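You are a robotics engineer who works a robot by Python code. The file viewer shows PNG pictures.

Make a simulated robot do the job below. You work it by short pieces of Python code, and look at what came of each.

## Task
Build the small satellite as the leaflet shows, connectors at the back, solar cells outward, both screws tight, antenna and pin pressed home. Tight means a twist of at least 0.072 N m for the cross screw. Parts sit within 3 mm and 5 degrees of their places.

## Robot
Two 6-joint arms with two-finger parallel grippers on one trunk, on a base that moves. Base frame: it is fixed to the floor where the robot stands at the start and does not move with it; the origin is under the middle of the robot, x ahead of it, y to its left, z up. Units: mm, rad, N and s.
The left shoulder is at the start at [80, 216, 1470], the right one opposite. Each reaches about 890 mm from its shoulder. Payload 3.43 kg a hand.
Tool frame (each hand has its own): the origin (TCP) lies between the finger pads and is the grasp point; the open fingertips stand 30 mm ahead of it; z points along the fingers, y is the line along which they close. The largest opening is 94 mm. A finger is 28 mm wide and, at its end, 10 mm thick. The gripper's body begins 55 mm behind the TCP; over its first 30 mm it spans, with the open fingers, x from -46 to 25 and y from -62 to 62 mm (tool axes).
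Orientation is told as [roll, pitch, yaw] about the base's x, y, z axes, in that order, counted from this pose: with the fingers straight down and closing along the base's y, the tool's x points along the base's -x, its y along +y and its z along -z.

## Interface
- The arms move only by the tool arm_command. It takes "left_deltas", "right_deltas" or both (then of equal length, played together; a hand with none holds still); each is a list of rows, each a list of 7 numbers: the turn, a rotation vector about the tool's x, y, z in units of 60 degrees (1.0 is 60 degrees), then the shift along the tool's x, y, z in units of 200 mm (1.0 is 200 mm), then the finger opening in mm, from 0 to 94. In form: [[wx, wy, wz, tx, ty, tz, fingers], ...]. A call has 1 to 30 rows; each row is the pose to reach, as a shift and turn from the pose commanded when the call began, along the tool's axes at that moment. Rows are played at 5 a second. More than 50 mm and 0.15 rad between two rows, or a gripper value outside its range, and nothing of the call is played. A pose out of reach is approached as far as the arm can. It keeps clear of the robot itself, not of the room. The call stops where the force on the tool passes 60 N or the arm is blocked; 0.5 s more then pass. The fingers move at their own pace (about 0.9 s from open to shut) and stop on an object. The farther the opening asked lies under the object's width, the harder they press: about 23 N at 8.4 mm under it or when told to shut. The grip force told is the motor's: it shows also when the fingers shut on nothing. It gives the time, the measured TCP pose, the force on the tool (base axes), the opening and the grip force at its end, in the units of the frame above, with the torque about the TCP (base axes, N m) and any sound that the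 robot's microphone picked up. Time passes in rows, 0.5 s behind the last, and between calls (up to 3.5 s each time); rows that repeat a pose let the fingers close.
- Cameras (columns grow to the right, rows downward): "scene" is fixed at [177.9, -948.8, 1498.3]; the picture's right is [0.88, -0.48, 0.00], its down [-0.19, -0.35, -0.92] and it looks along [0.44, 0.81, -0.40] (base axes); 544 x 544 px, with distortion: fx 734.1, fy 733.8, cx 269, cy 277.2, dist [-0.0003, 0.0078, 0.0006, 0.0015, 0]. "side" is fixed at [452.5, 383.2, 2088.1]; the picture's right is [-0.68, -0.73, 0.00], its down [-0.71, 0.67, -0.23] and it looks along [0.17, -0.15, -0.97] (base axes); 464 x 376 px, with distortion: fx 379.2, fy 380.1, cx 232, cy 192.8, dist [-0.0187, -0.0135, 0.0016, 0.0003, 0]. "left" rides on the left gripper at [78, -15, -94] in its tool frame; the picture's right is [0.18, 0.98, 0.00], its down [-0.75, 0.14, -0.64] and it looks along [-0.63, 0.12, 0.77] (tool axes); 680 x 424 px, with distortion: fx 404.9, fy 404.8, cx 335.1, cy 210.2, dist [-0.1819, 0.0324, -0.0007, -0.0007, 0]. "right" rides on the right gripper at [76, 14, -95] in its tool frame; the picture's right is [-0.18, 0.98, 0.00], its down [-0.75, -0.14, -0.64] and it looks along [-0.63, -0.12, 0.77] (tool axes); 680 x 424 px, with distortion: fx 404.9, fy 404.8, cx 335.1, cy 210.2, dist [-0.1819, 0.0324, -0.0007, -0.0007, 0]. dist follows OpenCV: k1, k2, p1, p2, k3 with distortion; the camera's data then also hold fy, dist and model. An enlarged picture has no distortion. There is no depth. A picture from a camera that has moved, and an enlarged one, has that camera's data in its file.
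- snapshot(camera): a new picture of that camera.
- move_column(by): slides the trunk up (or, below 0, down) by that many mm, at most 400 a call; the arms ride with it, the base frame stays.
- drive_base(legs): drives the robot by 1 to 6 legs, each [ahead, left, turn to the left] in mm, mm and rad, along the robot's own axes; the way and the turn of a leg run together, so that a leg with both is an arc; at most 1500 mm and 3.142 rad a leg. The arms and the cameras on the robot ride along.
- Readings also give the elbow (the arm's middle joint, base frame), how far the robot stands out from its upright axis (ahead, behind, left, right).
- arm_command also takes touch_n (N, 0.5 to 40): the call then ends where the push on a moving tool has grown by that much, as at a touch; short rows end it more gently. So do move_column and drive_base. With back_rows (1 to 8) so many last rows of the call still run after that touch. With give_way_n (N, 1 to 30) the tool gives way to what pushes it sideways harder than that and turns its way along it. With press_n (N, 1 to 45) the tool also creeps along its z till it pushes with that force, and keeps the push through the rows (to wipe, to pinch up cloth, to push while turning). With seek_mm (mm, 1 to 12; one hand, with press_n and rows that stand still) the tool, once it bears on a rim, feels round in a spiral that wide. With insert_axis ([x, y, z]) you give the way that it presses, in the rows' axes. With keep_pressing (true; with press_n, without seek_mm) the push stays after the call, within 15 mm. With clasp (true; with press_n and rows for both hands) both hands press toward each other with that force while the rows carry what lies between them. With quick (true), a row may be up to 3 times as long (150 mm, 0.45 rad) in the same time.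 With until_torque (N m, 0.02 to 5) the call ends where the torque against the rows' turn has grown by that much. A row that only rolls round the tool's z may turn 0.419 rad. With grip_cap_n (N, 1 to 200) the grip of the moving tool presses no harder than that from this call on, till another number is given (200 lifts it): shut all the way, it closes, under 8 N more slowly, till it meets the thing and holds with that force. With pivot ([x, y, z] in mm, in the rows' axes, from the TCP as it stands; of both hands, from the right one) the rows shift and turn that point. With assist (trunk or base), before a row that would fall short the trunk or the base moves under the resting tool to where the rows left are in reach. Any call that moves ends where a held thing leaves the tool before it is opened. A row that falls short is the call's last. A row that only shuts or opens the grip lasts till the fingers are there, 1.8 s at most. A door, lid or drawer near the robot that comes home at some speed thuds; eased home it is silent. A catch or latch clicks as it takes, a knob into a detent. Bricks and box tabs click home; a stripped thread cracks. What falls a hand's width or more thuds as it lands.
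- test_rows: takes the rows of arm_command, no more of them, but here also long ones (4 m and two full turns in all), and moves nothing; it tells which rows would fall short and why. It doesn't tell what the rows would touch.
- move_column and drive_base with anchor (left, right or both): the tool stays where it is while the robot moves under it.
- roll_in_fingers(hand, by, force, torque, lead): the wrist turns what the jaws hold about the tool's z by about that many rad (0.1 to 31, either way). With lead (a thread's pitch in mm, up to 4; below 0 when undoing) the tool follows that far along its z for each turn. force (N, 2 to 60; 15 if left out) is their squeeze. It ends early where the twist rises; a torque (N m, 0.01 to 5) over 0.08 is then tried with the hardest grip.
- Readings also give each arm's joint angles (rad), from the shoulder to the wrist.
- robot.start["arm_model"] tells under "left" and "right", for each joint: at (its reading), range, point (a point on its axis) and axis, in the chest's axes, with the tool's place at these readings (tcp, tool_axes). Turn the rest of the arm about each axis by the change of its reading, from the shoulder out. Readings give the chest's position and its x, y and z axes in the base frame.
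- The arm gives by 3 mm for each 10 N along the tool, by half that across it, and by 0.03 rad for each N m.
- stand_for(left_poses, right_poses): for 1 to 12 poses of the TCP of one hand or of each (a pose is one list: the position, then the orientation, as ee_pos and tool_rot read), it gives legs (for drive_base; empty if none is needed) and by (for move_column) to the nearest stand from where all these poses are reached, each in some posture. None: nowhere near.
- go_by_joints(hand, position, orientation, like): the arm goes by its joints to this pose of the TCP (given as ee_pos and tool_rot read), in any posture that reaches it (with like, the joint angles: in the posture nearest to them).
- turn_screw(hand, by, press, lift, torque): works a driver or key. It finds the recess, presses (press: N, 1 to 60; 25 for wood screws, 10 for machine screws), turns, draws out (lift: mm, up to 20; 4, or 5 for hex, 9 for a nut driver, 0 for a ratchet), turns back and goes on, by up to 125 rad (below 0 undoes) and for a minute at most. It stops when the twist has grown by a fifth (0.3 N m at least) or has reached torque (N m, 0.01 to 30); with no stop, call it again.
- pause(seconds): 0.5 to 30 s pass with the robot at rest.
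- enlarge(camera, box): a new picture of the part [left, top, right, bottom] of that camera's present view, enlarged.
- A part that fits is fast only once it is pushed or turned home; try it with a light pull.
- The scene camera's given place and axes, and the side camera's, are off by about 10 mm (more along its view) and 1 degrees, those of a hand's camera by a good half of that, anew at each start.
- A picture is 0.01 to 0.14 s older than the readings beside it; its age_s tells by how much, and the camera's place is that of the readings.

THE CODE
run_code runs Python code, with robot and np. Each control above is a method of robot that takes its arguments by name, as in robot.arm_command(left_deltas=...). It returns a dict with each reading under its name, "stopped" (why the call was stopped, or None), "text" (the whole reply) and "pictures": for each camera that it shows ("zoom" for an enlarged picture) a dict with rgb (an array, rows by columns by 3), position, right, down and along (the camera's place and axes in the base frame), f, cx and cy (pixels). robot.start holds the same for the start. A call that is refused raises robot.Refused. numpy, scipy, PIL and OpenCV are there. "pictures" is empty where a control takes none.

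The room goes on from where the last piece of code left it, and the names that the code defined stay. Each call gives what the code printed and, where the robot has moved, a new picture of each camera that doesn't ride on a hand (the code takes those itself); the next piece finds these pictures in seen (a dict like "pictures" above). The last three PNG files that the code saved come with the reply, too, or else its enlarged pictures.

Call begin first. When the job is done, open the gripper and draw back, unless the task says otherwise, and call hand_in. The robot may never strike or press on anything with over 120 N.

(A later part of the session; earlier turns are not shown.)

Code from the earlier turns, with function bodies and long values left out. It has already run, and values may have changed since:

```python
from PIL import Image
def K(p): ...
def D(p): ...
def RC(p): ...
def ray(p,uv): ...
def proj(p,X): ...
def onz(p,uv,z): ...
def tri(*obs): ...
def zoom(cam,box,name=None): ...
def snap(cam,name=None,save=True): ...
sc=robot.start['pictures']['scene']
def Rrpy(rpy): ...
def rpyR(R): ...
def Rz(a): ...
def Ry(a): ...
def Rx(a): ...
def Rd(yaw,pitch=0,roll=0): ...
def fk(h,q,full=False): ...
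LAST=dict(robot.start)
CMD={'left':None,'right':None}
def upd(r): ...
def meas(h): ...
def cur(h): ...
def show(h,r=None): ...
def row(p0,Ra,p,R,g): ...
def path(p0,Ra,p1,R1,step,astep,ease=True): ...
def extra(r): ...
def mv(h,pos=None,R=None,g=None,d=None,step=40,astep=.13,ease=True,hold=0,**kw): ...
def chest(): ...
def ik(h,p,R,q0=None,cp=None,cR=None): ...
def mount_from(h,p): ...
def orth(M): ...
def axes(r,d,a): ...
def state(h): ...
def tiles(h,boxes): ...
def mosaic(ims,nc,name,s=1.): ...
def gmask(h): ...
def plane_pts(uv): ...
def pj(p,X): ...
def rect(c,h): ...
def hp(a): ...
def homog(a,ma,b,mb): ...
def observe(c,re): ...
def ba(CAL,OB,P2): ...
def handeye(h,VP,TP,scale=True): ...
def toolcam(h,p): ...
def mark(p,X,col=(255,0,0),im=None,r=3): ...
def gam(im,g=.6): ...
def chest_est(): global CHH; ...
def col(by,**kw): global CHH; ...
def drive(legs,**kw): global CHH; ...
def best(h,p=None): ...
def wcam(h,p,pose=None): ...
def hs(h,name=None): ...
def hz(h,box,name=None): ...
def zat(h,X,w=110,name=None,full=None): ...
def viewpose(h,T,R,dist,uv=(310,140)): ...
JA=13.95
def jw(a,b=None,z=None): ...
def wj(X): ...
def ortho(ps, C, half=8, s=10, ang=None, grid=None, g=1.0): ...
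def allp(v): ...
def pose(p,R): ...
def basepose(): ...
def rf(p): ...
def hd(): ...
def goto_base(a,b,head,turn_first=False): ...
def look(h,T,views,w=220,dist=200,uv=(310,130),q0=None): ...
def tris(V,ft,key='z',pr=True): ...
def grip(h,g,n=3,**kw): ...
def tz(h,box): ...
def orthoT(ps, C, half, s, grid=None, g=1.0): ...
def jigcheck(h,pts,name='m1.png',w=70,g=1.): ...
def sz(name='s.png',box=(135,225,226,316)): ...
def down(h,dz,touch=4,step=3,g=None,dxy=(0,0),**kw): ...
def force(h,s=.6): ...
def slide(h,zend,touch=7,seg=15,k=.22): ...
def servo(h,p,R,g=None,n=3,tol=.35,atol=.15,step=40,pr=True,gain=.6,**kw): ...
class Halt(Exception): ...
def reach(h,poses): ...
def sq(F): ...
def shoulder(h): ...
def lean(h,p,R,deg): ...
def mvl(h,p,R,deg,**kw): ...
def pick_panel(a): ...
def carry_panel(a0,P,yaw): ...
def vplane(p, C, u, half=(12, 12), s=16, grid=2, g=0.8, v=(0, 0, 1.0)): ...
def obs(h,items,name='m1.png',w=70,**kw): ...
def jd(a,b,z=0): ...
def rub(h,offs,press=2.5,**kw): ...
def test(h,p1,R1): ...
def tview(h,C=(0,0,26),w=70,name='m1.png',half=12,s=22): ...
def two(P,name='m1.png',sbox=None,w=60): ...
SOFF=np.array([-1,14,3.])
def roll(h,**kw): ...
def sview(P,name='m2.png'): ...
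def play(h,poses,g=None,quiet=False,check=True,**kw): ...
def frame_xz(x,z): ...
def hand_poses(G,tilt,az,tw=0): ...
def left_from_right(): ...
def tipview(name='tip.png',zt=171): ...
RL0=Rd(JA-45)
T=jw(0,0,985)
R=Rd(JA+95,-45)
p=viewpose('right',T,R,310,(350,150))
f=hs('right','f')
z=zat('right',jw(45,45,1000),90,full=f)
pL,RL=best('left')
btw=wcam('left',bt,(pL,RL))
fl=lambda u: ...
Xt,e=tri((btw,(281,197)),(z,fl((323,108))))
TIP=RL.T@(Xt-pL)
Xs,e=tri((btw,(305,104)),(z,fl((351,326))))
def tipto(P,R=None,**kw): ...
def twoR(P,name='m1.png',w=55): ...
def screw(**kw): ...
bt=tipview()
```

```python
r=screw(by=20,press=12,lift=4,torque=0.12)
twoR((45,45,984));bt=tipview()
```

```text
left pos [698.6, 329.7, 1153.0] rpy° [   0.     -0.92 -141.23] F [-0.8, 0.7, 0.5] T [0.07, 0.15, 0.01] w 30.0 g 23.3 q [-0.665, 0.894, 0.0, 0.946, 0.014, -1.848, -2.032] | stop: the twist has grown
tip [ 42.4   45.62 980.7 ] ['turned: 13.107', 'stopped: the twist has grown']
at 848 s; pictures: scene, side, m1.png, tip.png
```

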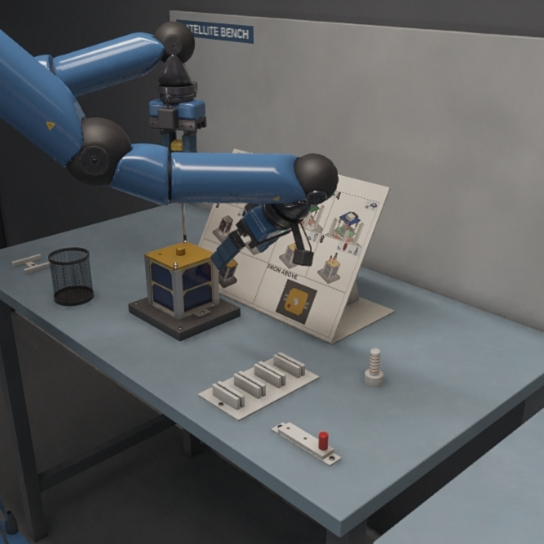

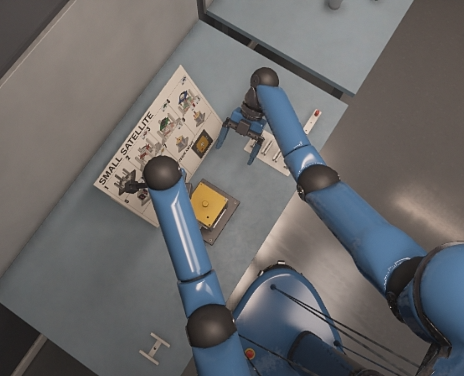

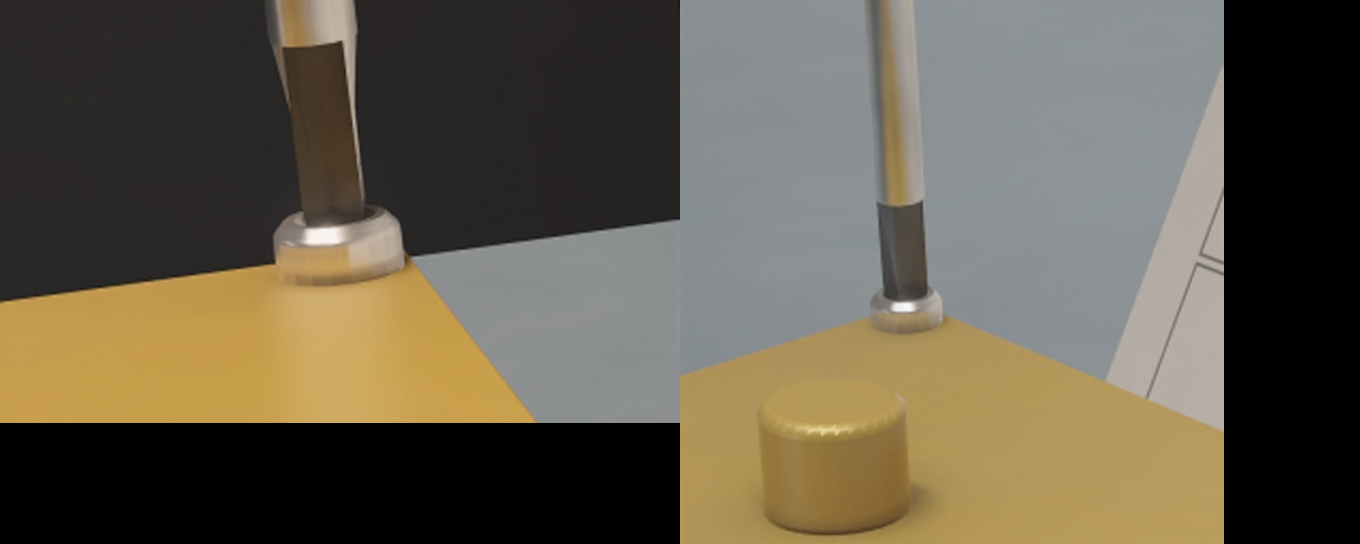

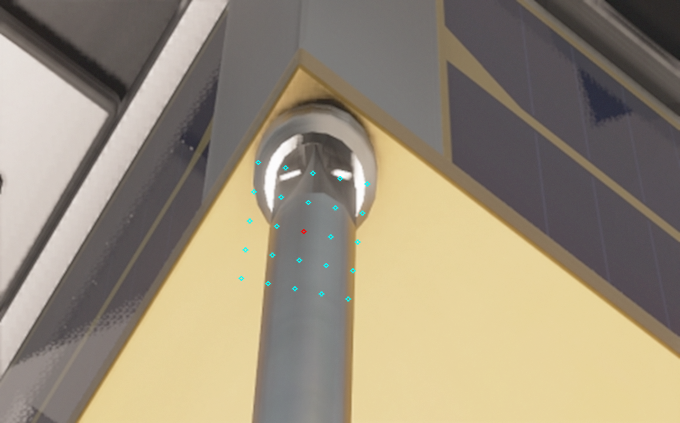

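```python
TIP=np.array([3.7,.1,172.2])
def twist(n=8):
    Ts=[];Fs=[]
    for i in range(n):
        r=upd(robot.pause(seconds=.5));Ts.append(r['left_wrist_torque']);Fs.append(r['left_mean force'])
    p,R=best('left');T=np.mean(Ts,0);F=np.mean(Fs,0);arm=-(R@TIP)/1000
    return (T+np.cross(arm,F))[2],F,np.std(np.array(Ts)[:,2])/np.sqrt(n)
def tstep(da,press=12,n=3):
    rows=[[0,0,da*(k+1)/n/np.radians(60),0,0,0,0] for k in range(n)];rows+=[rows[-1]]*3
    r=upd(robot.arm_command(left_deltas=rows,press_n=press,keep_pressing=True,pivot=[float(v) for v in TIP]));CMD['left']=None
    t,F,se=twist();print('yaw',round(np.degrees(LAST['left_tool_rot'][2]),1),'z',LAST['left_ee_pos'][2],'twist %.3f +- %.3f'%(t,se),'F',F,r['stopped'],[e for e in extra(r) if 'joints allow' not in e]);return t
print(twist())
t=tstep(0)
for i in range(6):
    t=tstep(.04)
    if abs(t)>.1: break
```

```text
(np.float64(-0.0068747778240728415), array([-0.5 ,  0.34,  0.76]), np.float64(0.009990229601966112))
yaw -141.4 z 1153.3 twist 0.001 +- 0.007 F [-0.65  0.84 11.31] None []
yaw -143.3 z 1153.3 twist 0.002 +- 0.008 F [-0.47  0.61 11.2 ] None []
yaw -145.6 z 1153.9 twist 0.021 +- 0.007 F [-0.38  0.51 11.07] None []
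yaw -147.7 z 1152.5 twist 0.046 +- 0.006 F [ 0.05  0.66 11.04] None []
yaw -150.2 z 1152.5 twist 0.029 +- 0.011 F [ 0.09  0.72 11.08] None []
yaw -152.6 z 1152.5 twist 0.006 +- 0.007 F [ 0.14  0.37 11.02] None []
yaw -154.8 z 1152.5 twist 0.011 +- 0.010 F [ 0.01  0.3  11.08] None []
at 893 s; pictures: scene, side
```

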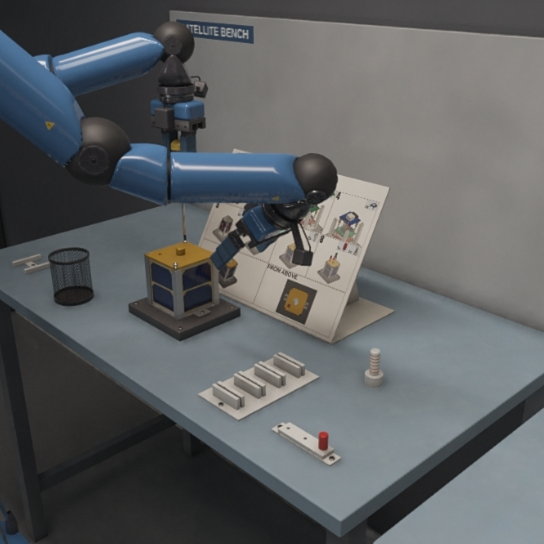

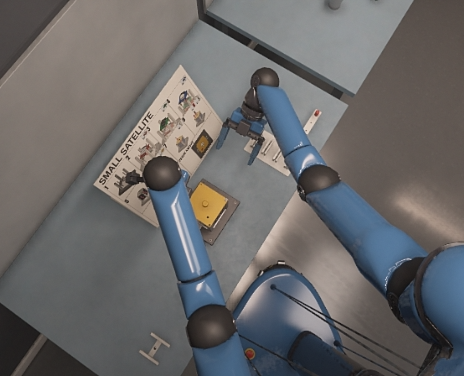

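```python
def headview(P=(45,45,982.6)):
    p=wcam('left',zoom('left',[300,0,350,32]));return ortho(p,jw(P),8,30,g=.8)
def rview(P=(45,45,982)):
    f=hs('right');return gam(zat('right',jw(P),30,full=f)['rgb'][::-1,::-1].copy(),.8)
old=bt;h0=headview();r0=rview();bt=tipview()
mosaic([gam(old['rgb'],.9)[60:300,200:440],gam(bt['rgb'],.9)[60:300,200:440]],2,'m1.png',2.)
mosaic([h0,r0],2,'m2.png')
```

```text
at 893 s; pictures: tip.png, m1.png, m2.png
```

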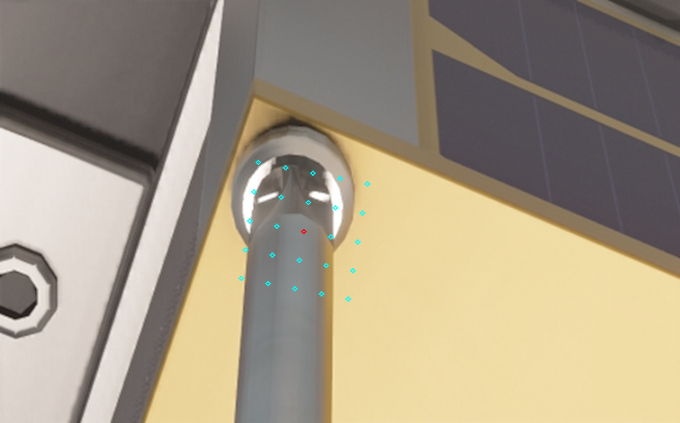

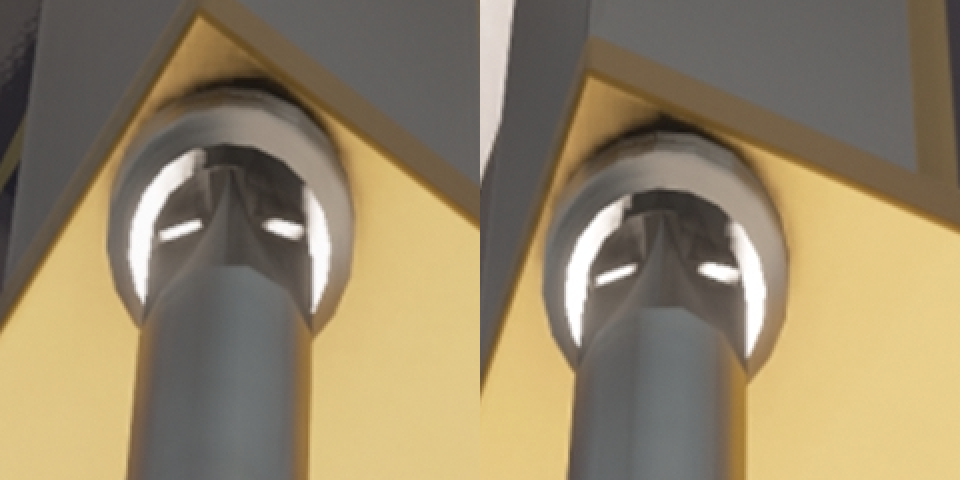

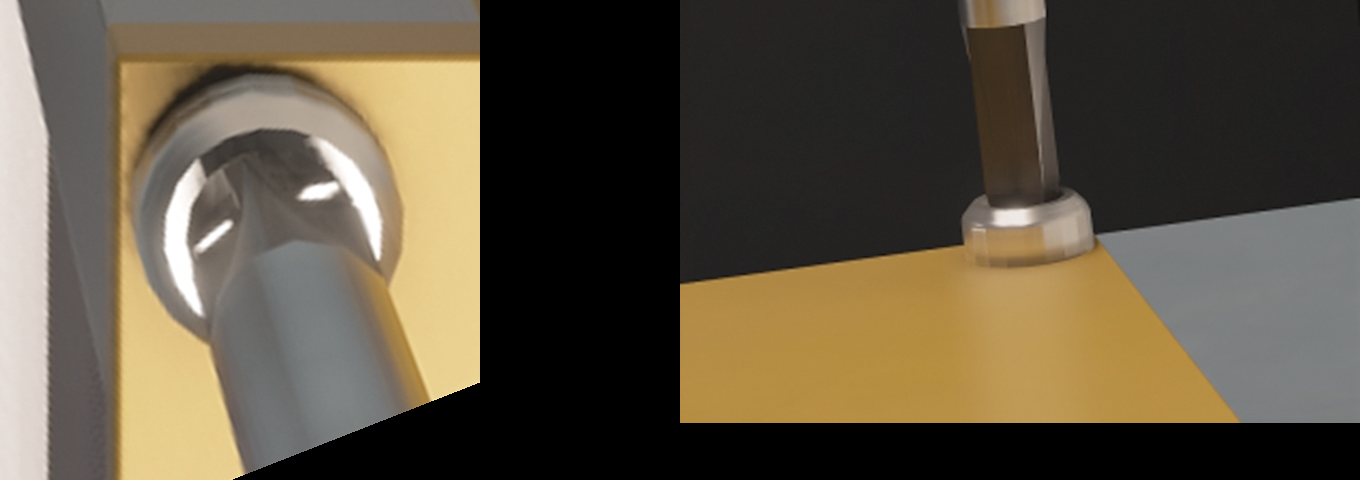

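```python
TIP=np.array([2.4,-1.2,172.2]);hv=[h0]
for i in range(6):
    t=tstep(.04);hv.append(headview())
    if abs(t)>.1: break
mosaic(hv,4,'m1.png',.7)
```

```text
yaw -157.1 z 1152.4 twist 0.032 +- 0.007 F [-0.08  0.12 10.45] None []
yaw -159.5 z 1153.9 twist 0.032 +- 0.007 F [ 0.24  0.56 11.06] None []
yaw -161.6 z 1152.3 twist 0.041 +- 0.008 F [ 0.14  0.31 10.98] None []
yaw -164.0 z 1152.3 twist 0.011 +- 0.005 F [-0.04  0.12 10.76] None []
yaw -165.9 z 1152.6 twist 0.060 +- 0.015 F [ 0.13  0.32 10.98] None []
yaw -168.4 z 1152.5 twist 0.037 +- 0.010 F [-0.01  0.12 10.87] None []
at 927 s; pictures: scene, side, m1.png
```

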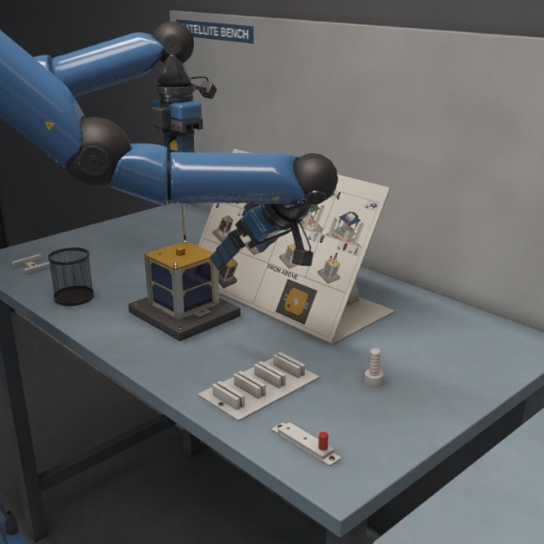

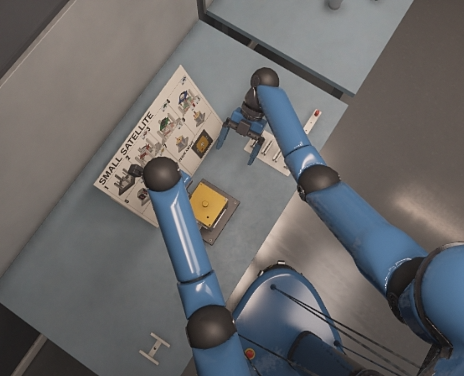

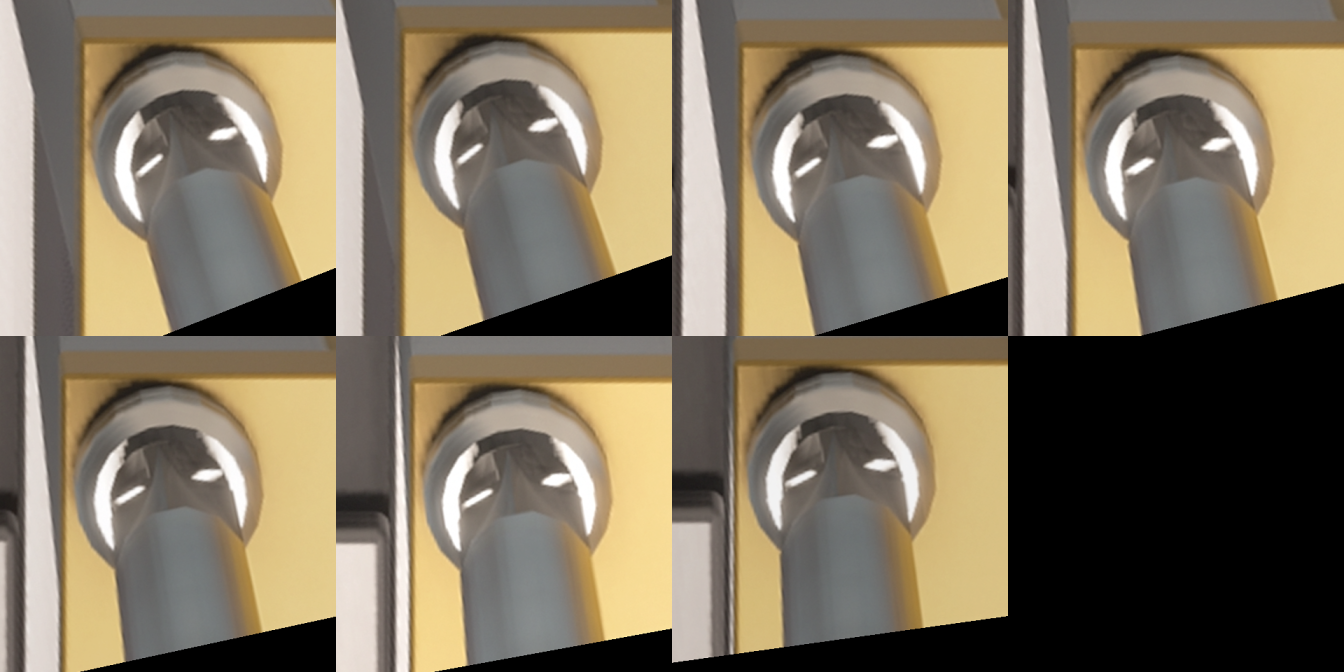

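```python
hv=[]
for i in range(6):
    t=tstep(.06);hv.append(headview())
    if abs(t)>.1: break
print(LAST['left_joint angles'])
mosaic(hv,3,'m1.png',.8);Image.fromarray(rview()).save('z.png')
```

```text
yaw -171.8 z 1153.0 twist 0.060 +- 0.014 F [ 0.12  0.28 11.17] None []
yaw -175.1 z 1153.0 twist 0.047 +- 0.009 F [ 0.17  0.11 11.12] None []
yaw -178.8 z 1152.6 twist 0.056 +- 0.015 F [ 0.05  0.26 11.01] None []
yaw 177.4 z 1152.6 twist 0.021 +- 0.011 F [ 0.12  0.25 11.  ] None []
yaw 174.4 z 1151.5 twist 0.019 +- 0.007 F [-0.09  0.12 10.88] None []
yaw 170.7 z 1151.5 twist 0.053 +- 0.011 F [ 0.02  0.24 10.67] None []
[-0.661, 0.885, 0.0, 0.962, 0.017, -1.843, -2.873]
at 962 s; pictures: scene, side, m1.png, z.png
```

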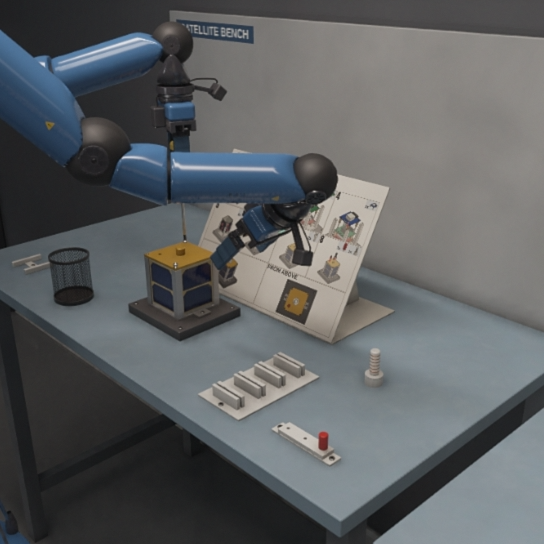

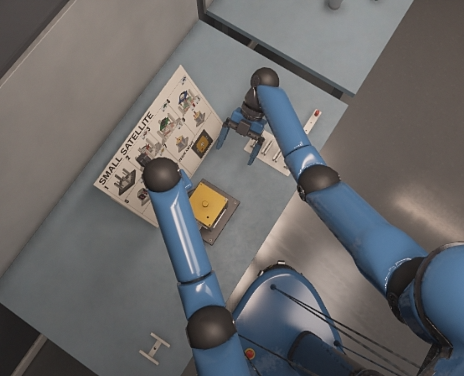

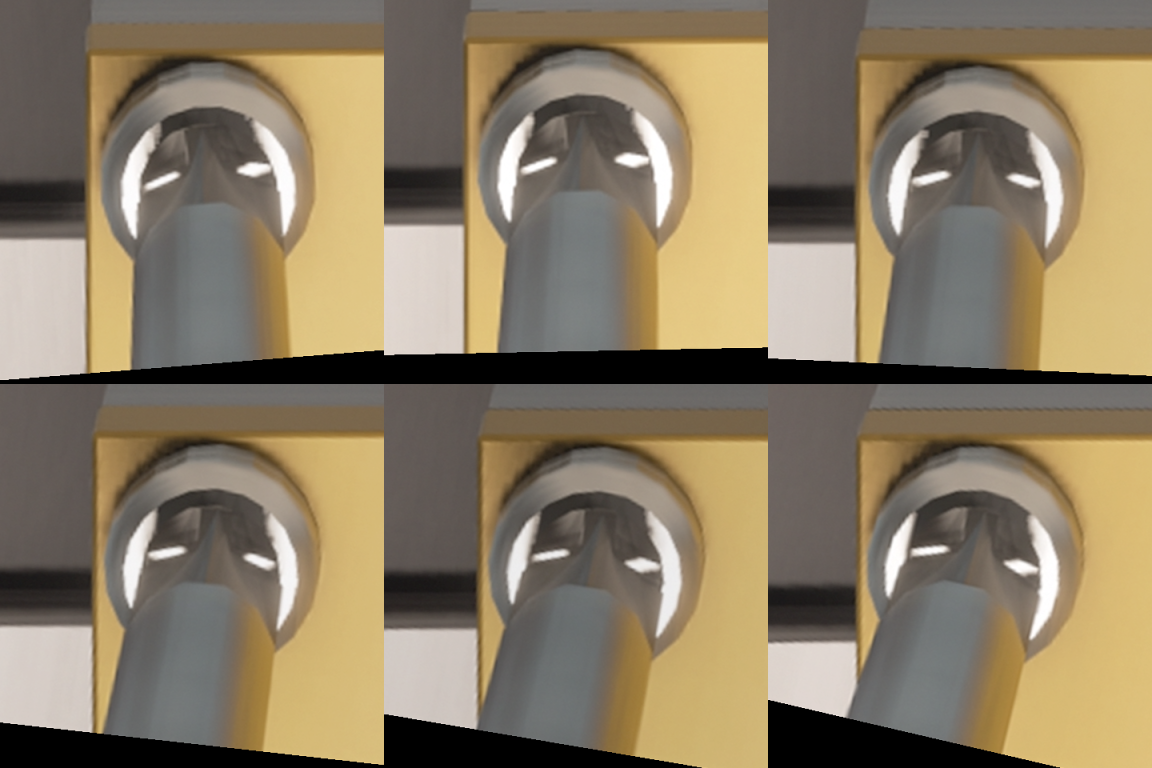

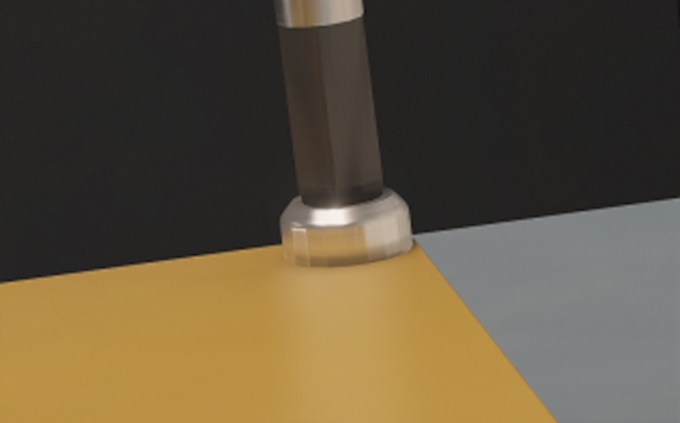

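```python
def tz_(r):
    p,R=best('left');return round(float((np.array(r['left_wrist_torque'])+np.cross(-(R@TIP)/1000,r['left_ft_force']))[2]),3)
def tquick(da,n=1,press=12,m=6,**kw):
    rows=[[0,0,da*(k+1)/n/np.radians(60),0,0,0,0] for k in range(n)]
    r=upd(robot.arm_command(left_deltas=rows,press_n=press,keep_pressing=True,pivot=[float(v) for v in TIP],**kw));CMD['left']=None
    out=[(r['t'],tz_(r),round(np.degrees(r['left_tool_rot'][2]),1))];st=r['stopped'];ex=[e for e in extra(r) if 'joints allow' not in e]
    for i in range(m):
        r=upd(robot.pause(seconds=.5));out.append((r['t'],tz_(r),round(np.degrees(r['left_tool_rot'][2]),1)))
    print([(float(a),b,float(c)) for a,b,c in out],r['left_ft_force'],st,ex)
tquick(.07)
```

```text
[(962.1, 0.209, 167.2), (962.6, 0.131, 167.0), (963.2, 0.089, 166.8), (963.7, 0.039, 166.8), (964.2, 0.039, 166.8), (964.7, 0.069, 166.8), (965.2, 0.028, 166.8)] [0.2, 1.1, 9.9] None []
at 965 s; pictures: scene, side
```

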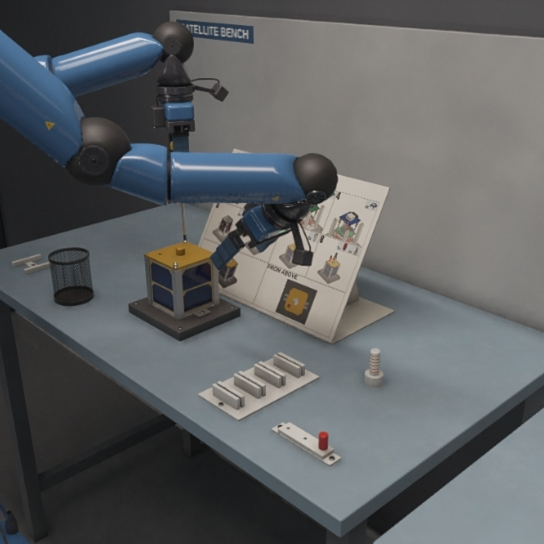

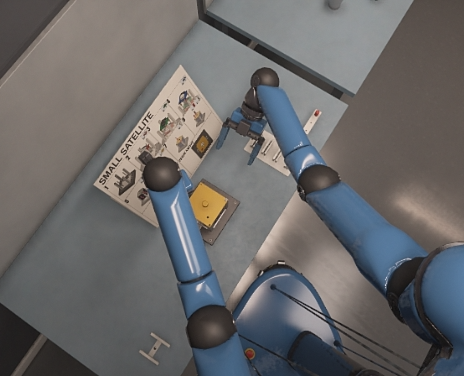

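```python
p,R=meas('left');mv('left',p+[0,0,28],R,quiet=True,step=8)
bt=tipview('tip0.png');h1=wcam('left',zoom('left',[300,0,350,32]))
mv('left',jw(45,45,1183),Rd(JA-120),quiet=True)
mv('left',jw(45,45,1183),RL0,quiet=True)
imA=rview((45,45,982))
mv('left',jw(-45,-45,1183),RL0,quiet=True,step=20,hold=1)
bt=tipview()
f=hs('right');z=zat('right',jw(-45,-45,998),90,full=f);mosaic([gam(z['rgb'][::-1,::-1].copy(),.8),imA],2,'z.png')
```

```text
at 977 s; pictures: scene, side, tip0.png, tip.png, z.png
```

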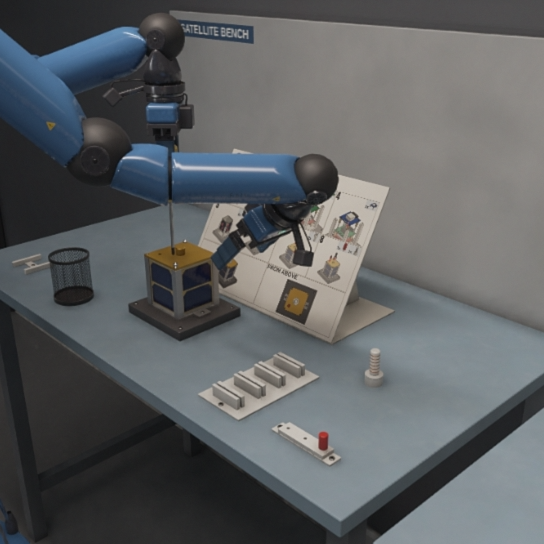

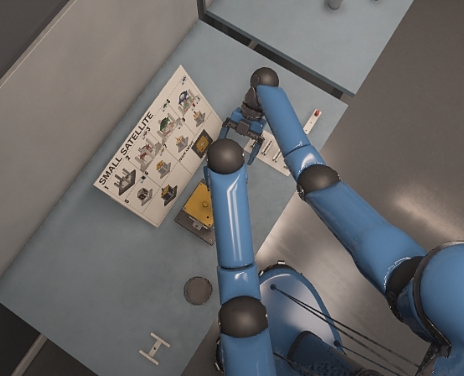

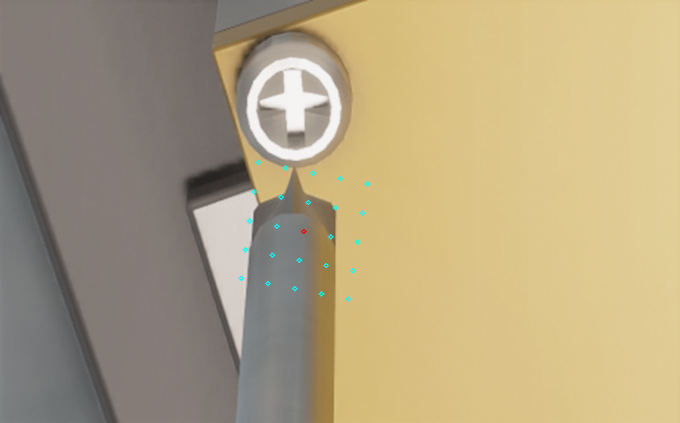

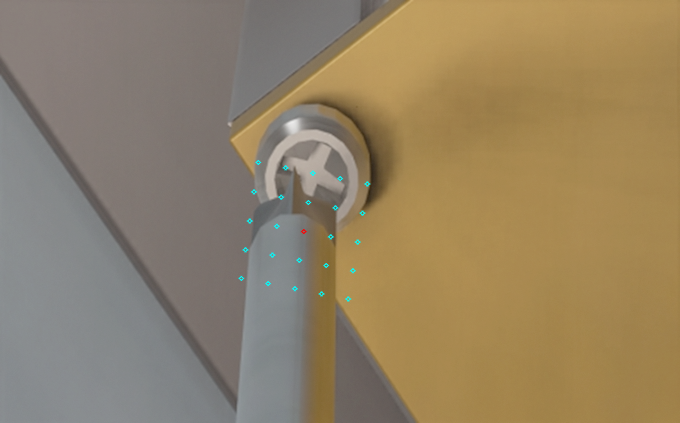

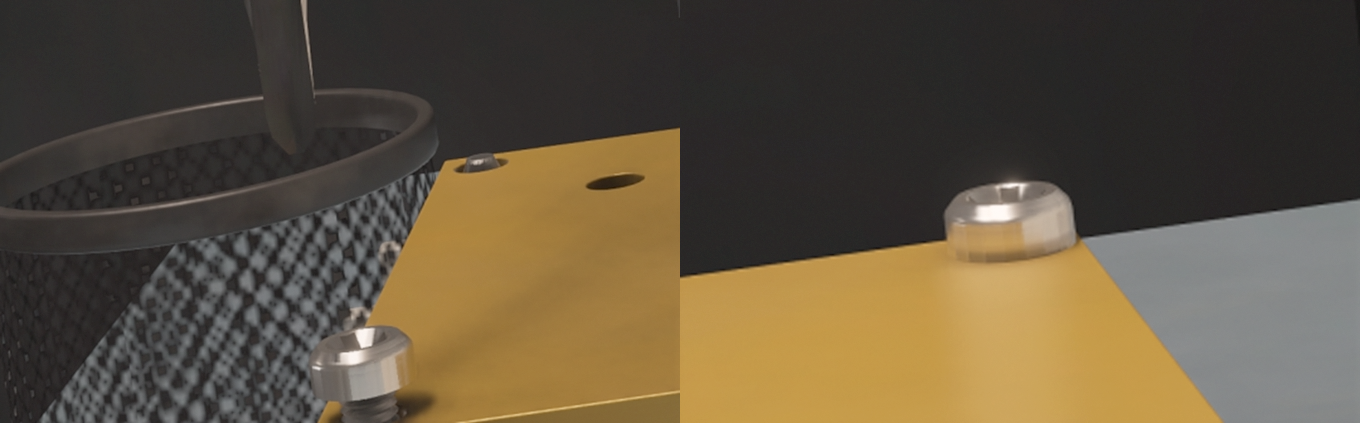

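```python
pL,RL=best('left');btw=wcam('left',bt,(pL,RL));print(wj(pL),np.degrees(rpyR(RL)))
Xt,e=tri((btw,(292,193)),(z,fl((292,154))));TIP=RL.T@(Xt-pL);print(wj(Xt),e,TIP)
Xs,e=tri((btw,(313,177)),(z,fl((361,339))));print(wj(Xs),e)
tipto((-45,-45.6,991.5))
twoR((-45,-45,987));bt=tipview()
```

```text
[ -45.6   -44.82 1176.34] [ -0.18   0.33 -31.27]
[ -48.89  -44.   1003.32] [0.04, 0.04] [  1.9   -1.22 173.03]
[-45.47 -44.7  986.24] [0.17, 0.17]
Traceback (most recent call last):
  File "code39", line 9, in servo
    r=mv(h,pc+k*e,Rot.from_rotvec(ka*er).as_matrix()@Rc,g=g,quiet=True,step=step,hold=1,**kw)
  File "code9", line 48, in mv
    return play(h,ps,g,**kw)
  File "code94", line 10, in play
    return _play3(h,poses,g,quiet,False,**kw)
  File "code42", line 5, in play
    if not r['stopped'] and not any(k in kw for k in('press_n','give_way_n')) and np.linalg.norm(meas(h)[0]-poses[-1][0])>8: raise Halt('short: '+str(extra(r)))
                                                                                                                             ^^^^^^^^^^^^^^^^^^^^^^^^^^^^^^^^^^^
Halt: short: ["left joints allow a turn about the tool's z of: [2.967, -2.793]"]
at 978 s; pictures: scene, side
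```

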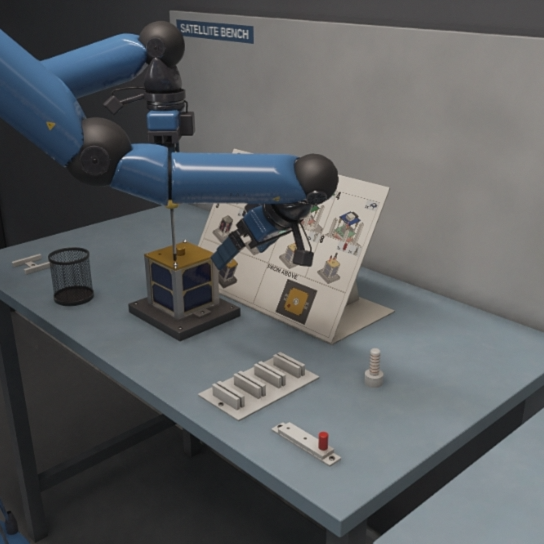

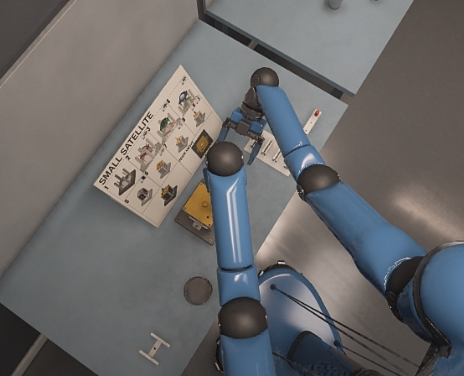

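```python
CMD['left']=None;show('left')
tipto((-45,-45.2,991.5))
twoR((-45,-45,987));bt=tipview()
```

```text
left pos [635.5, 222.3, 1163.4] rpy° [ -0.23  -0.11 -30.77] F [-0.4, -1.3, -0.8] T [-0.03, 0.0, -0.01] w 29.9 g 22.8 q [-0.871, 0.894, 0.0, 0.981, 0.003, -1.871, 0.099] | stop: None
servo 3 jig [ -43.37  -43.02 1165.19] err [ 0.58 -2.66 -0.65] rot err [0.34 0.05 0.25] F [-0.2, -0.4, -0.5]
at 980 s; pictures: scene, side, m1.png, tip.png
```

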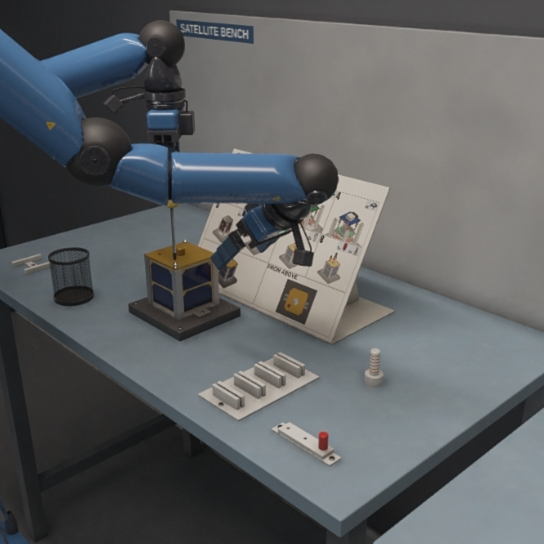

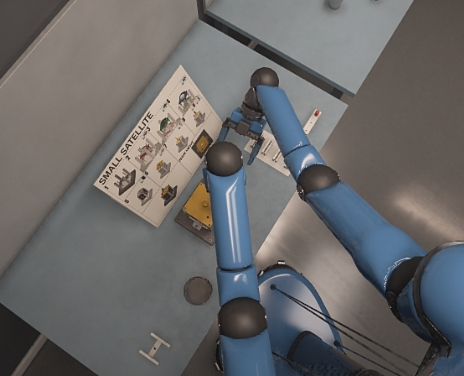

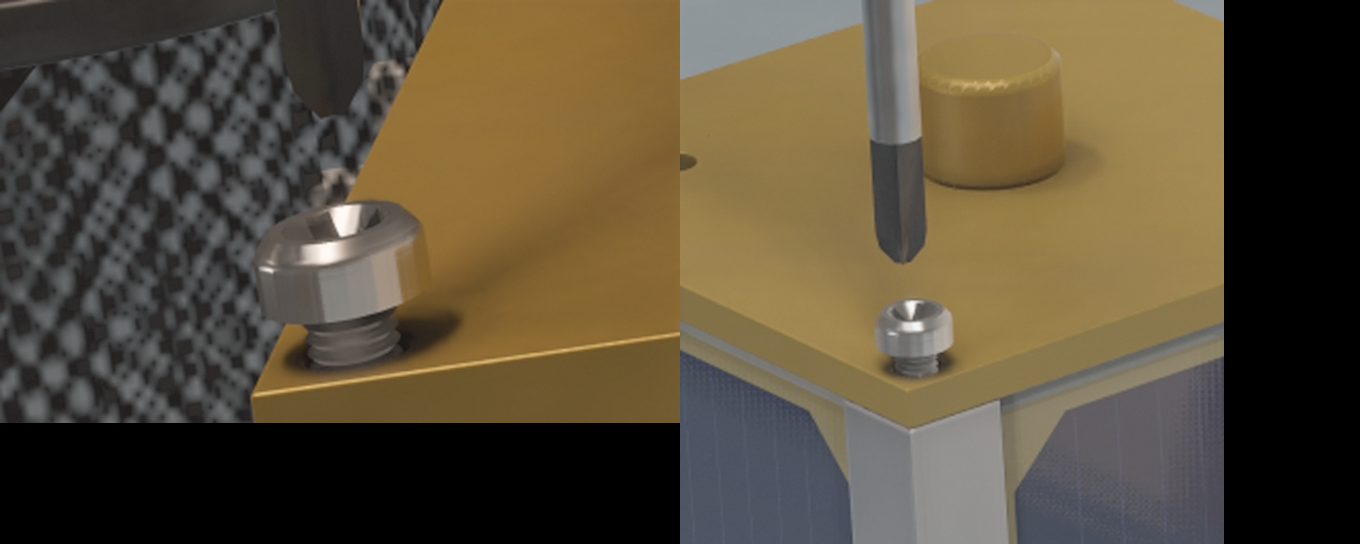

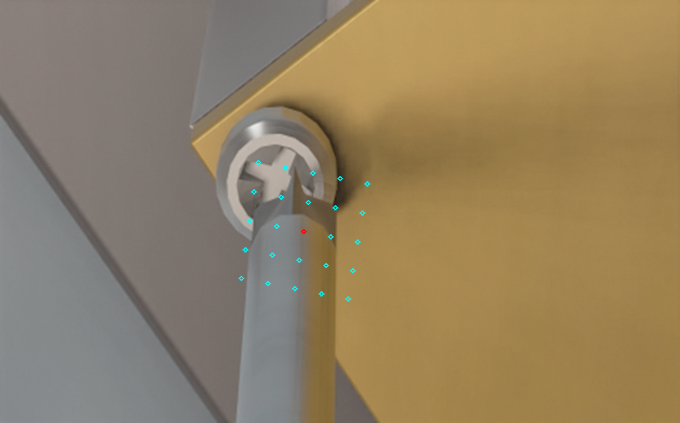

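```python
mv('left',d=jd(0,-1.0,-.5),quiet=True,hold=1);p,R=best('left');print(wj(p+R@TIP))
bt=tipview('tip0.png')
r=screw(by=35,press=12,lift=4,torque=0.12)
twoR((-45,-45,984));bt=tipview()
```

```text
[-45.38 -45.32 992.3 ]
left pos [631.7, 223.0, 1159.2] rpy° [   0.29   -0.97 -160.54] F [0.2, 0.8, -0.5] T [0.02, 0.0, 0.02] w 29.9 g 23.4 q [-0.869, 0.89, 0.0, 0.974, 0.016, -1.871, -2.164] | stop: None
tip [-47.53 -42.6  986.3 ] ['turned: 11.659']
at 1034 s; pictures: scene, side, tip0.png, m1.png, tip.png
```

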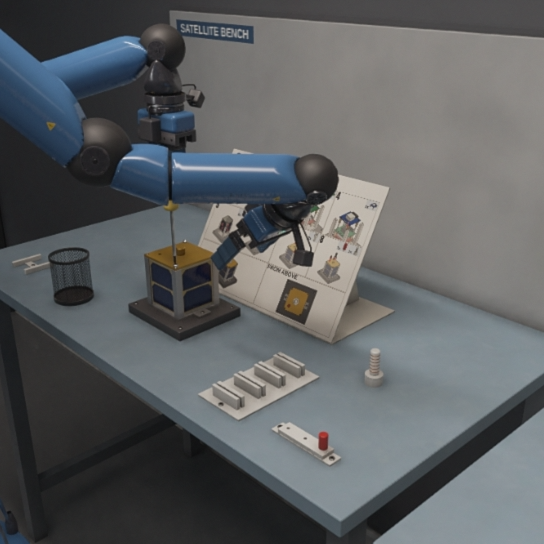

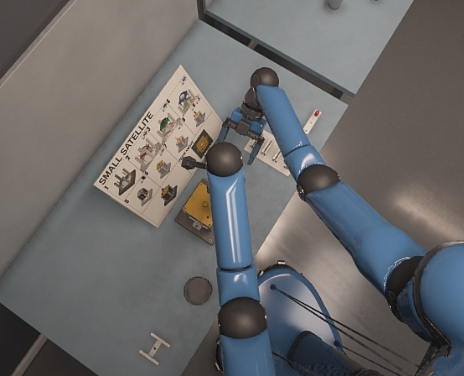

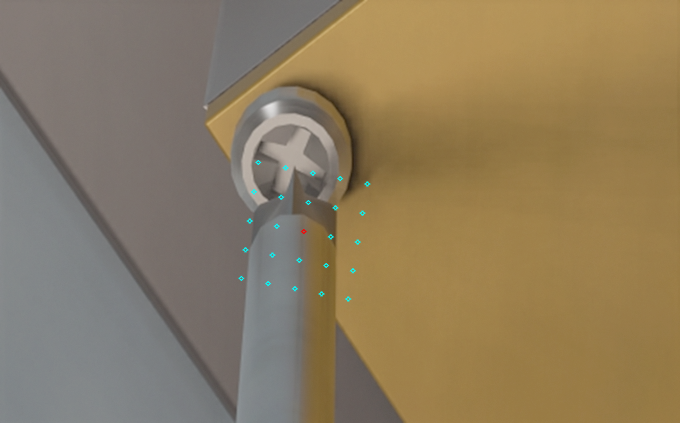

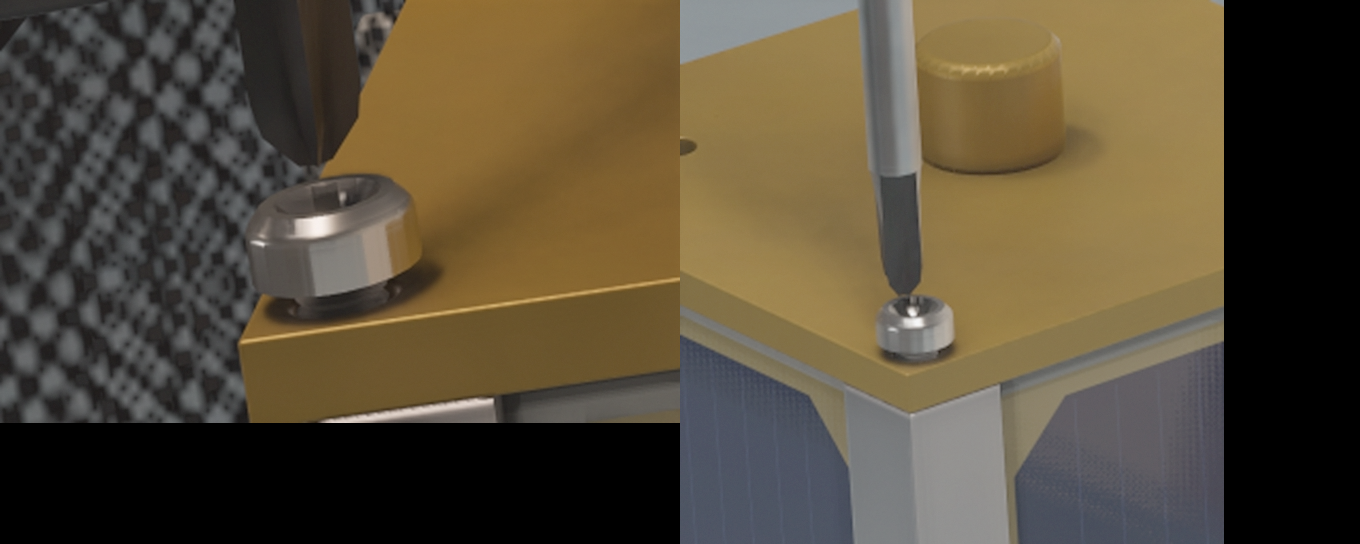

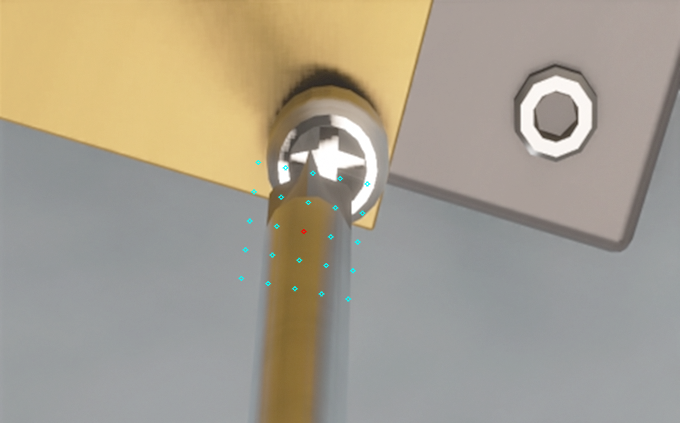

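```python
TIP=np.array([3.2,-.2,173.])
p,R=cur('left');mv('left',p+1.1*R[:,1]+[0,0,2.5],R,quiet=True,hold=1)
bt=tipview('tip0.png')
r=screw(by=25,press=12,lift=4,torque=0.12)
twoR((-45,-45,984));bt=tipview()
```

```text
left pos [632.0, 221.9, 1158.3] rpy° [   0.23   -0.92 -172.63] F [0.0, 0.1, -1.0] T [0.02, 0.01, 0.0] w 29.9 g 23.0 q [-0.871, 0.892, 0.0, 0.965, 0.014, -1.866, -2.374] | stop: None
tip [-46.24 -44.51 985.1 ] ['turned: 8.43']
at 1087 s; pictures: scene, side, tip0.png, m1.png, tip.png
```

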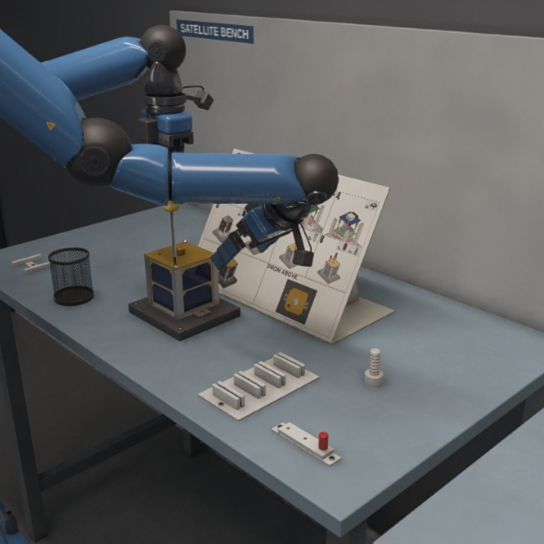

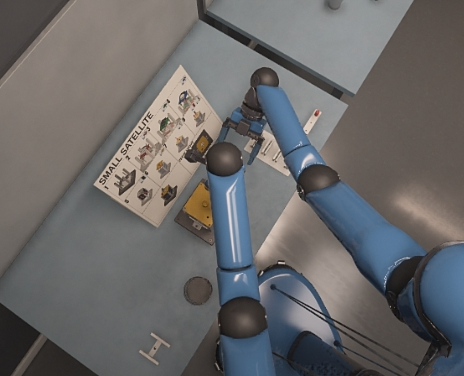

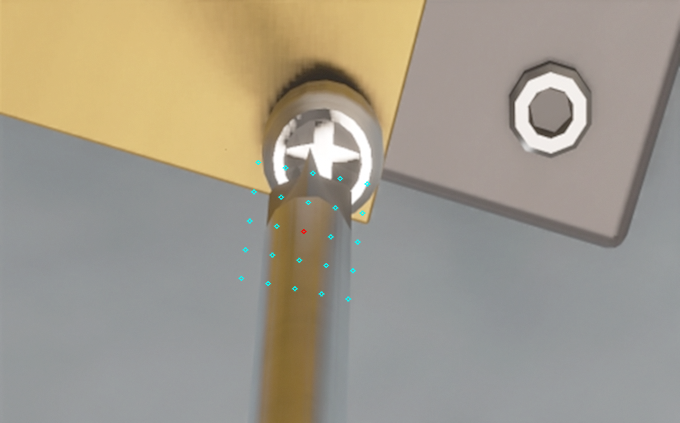

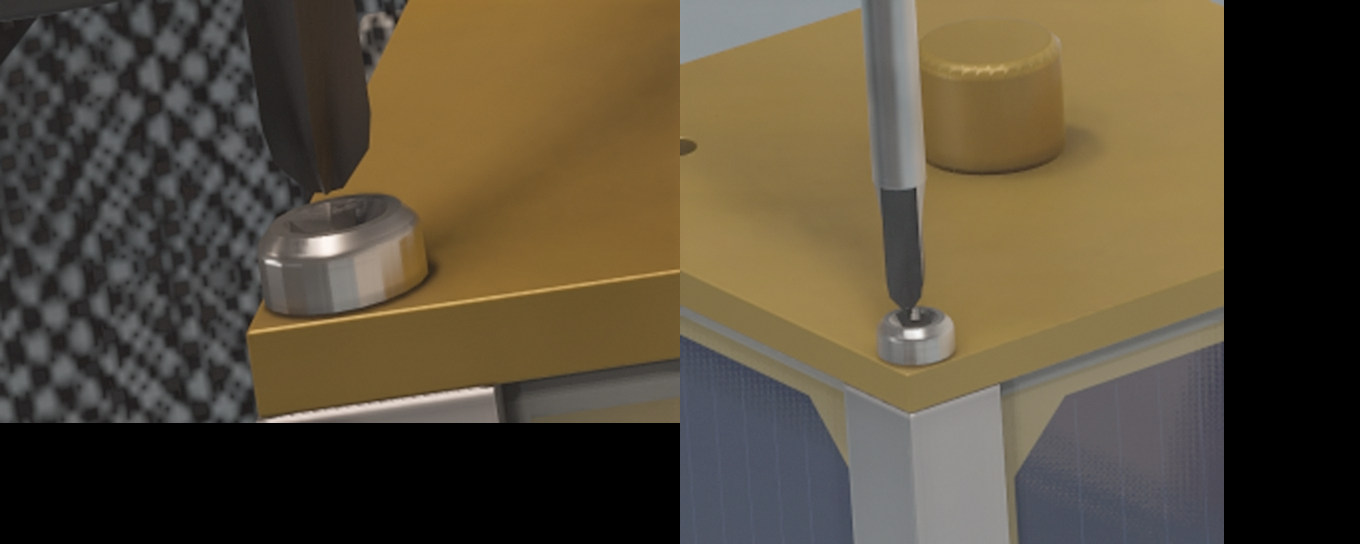

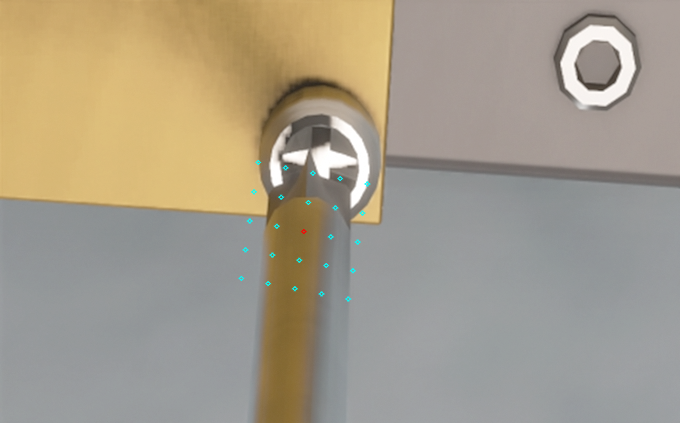

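```python
p,R=cur('left');mv('left',p+.6*R[:,1]+[0,0,2],R,quiet=True,hold=1)
r=screw(by=15,press=12,lift=4,torque=0.12)
twoR((-45,-45,984));bt=tipview()
```

```text
left pos [633.2, 222.3, 1152.9] rpy° [ -0.34  -1.32 -55.29] F [-0.5, -0.4, 0.2] T [0.1, 0.19, -0.04] w 29.9 g 22.9 q [-0.869, 0.869, 0.0, 0.997, 0.012, -1.843, -0.328] | stop: the twist has grown
tip [-45.5  -45.39 980.38] ['turned: 0.454', 'stopped: the twist has grown']
at 1136 s; pictures: scene, side, m1.png, tip.png
```

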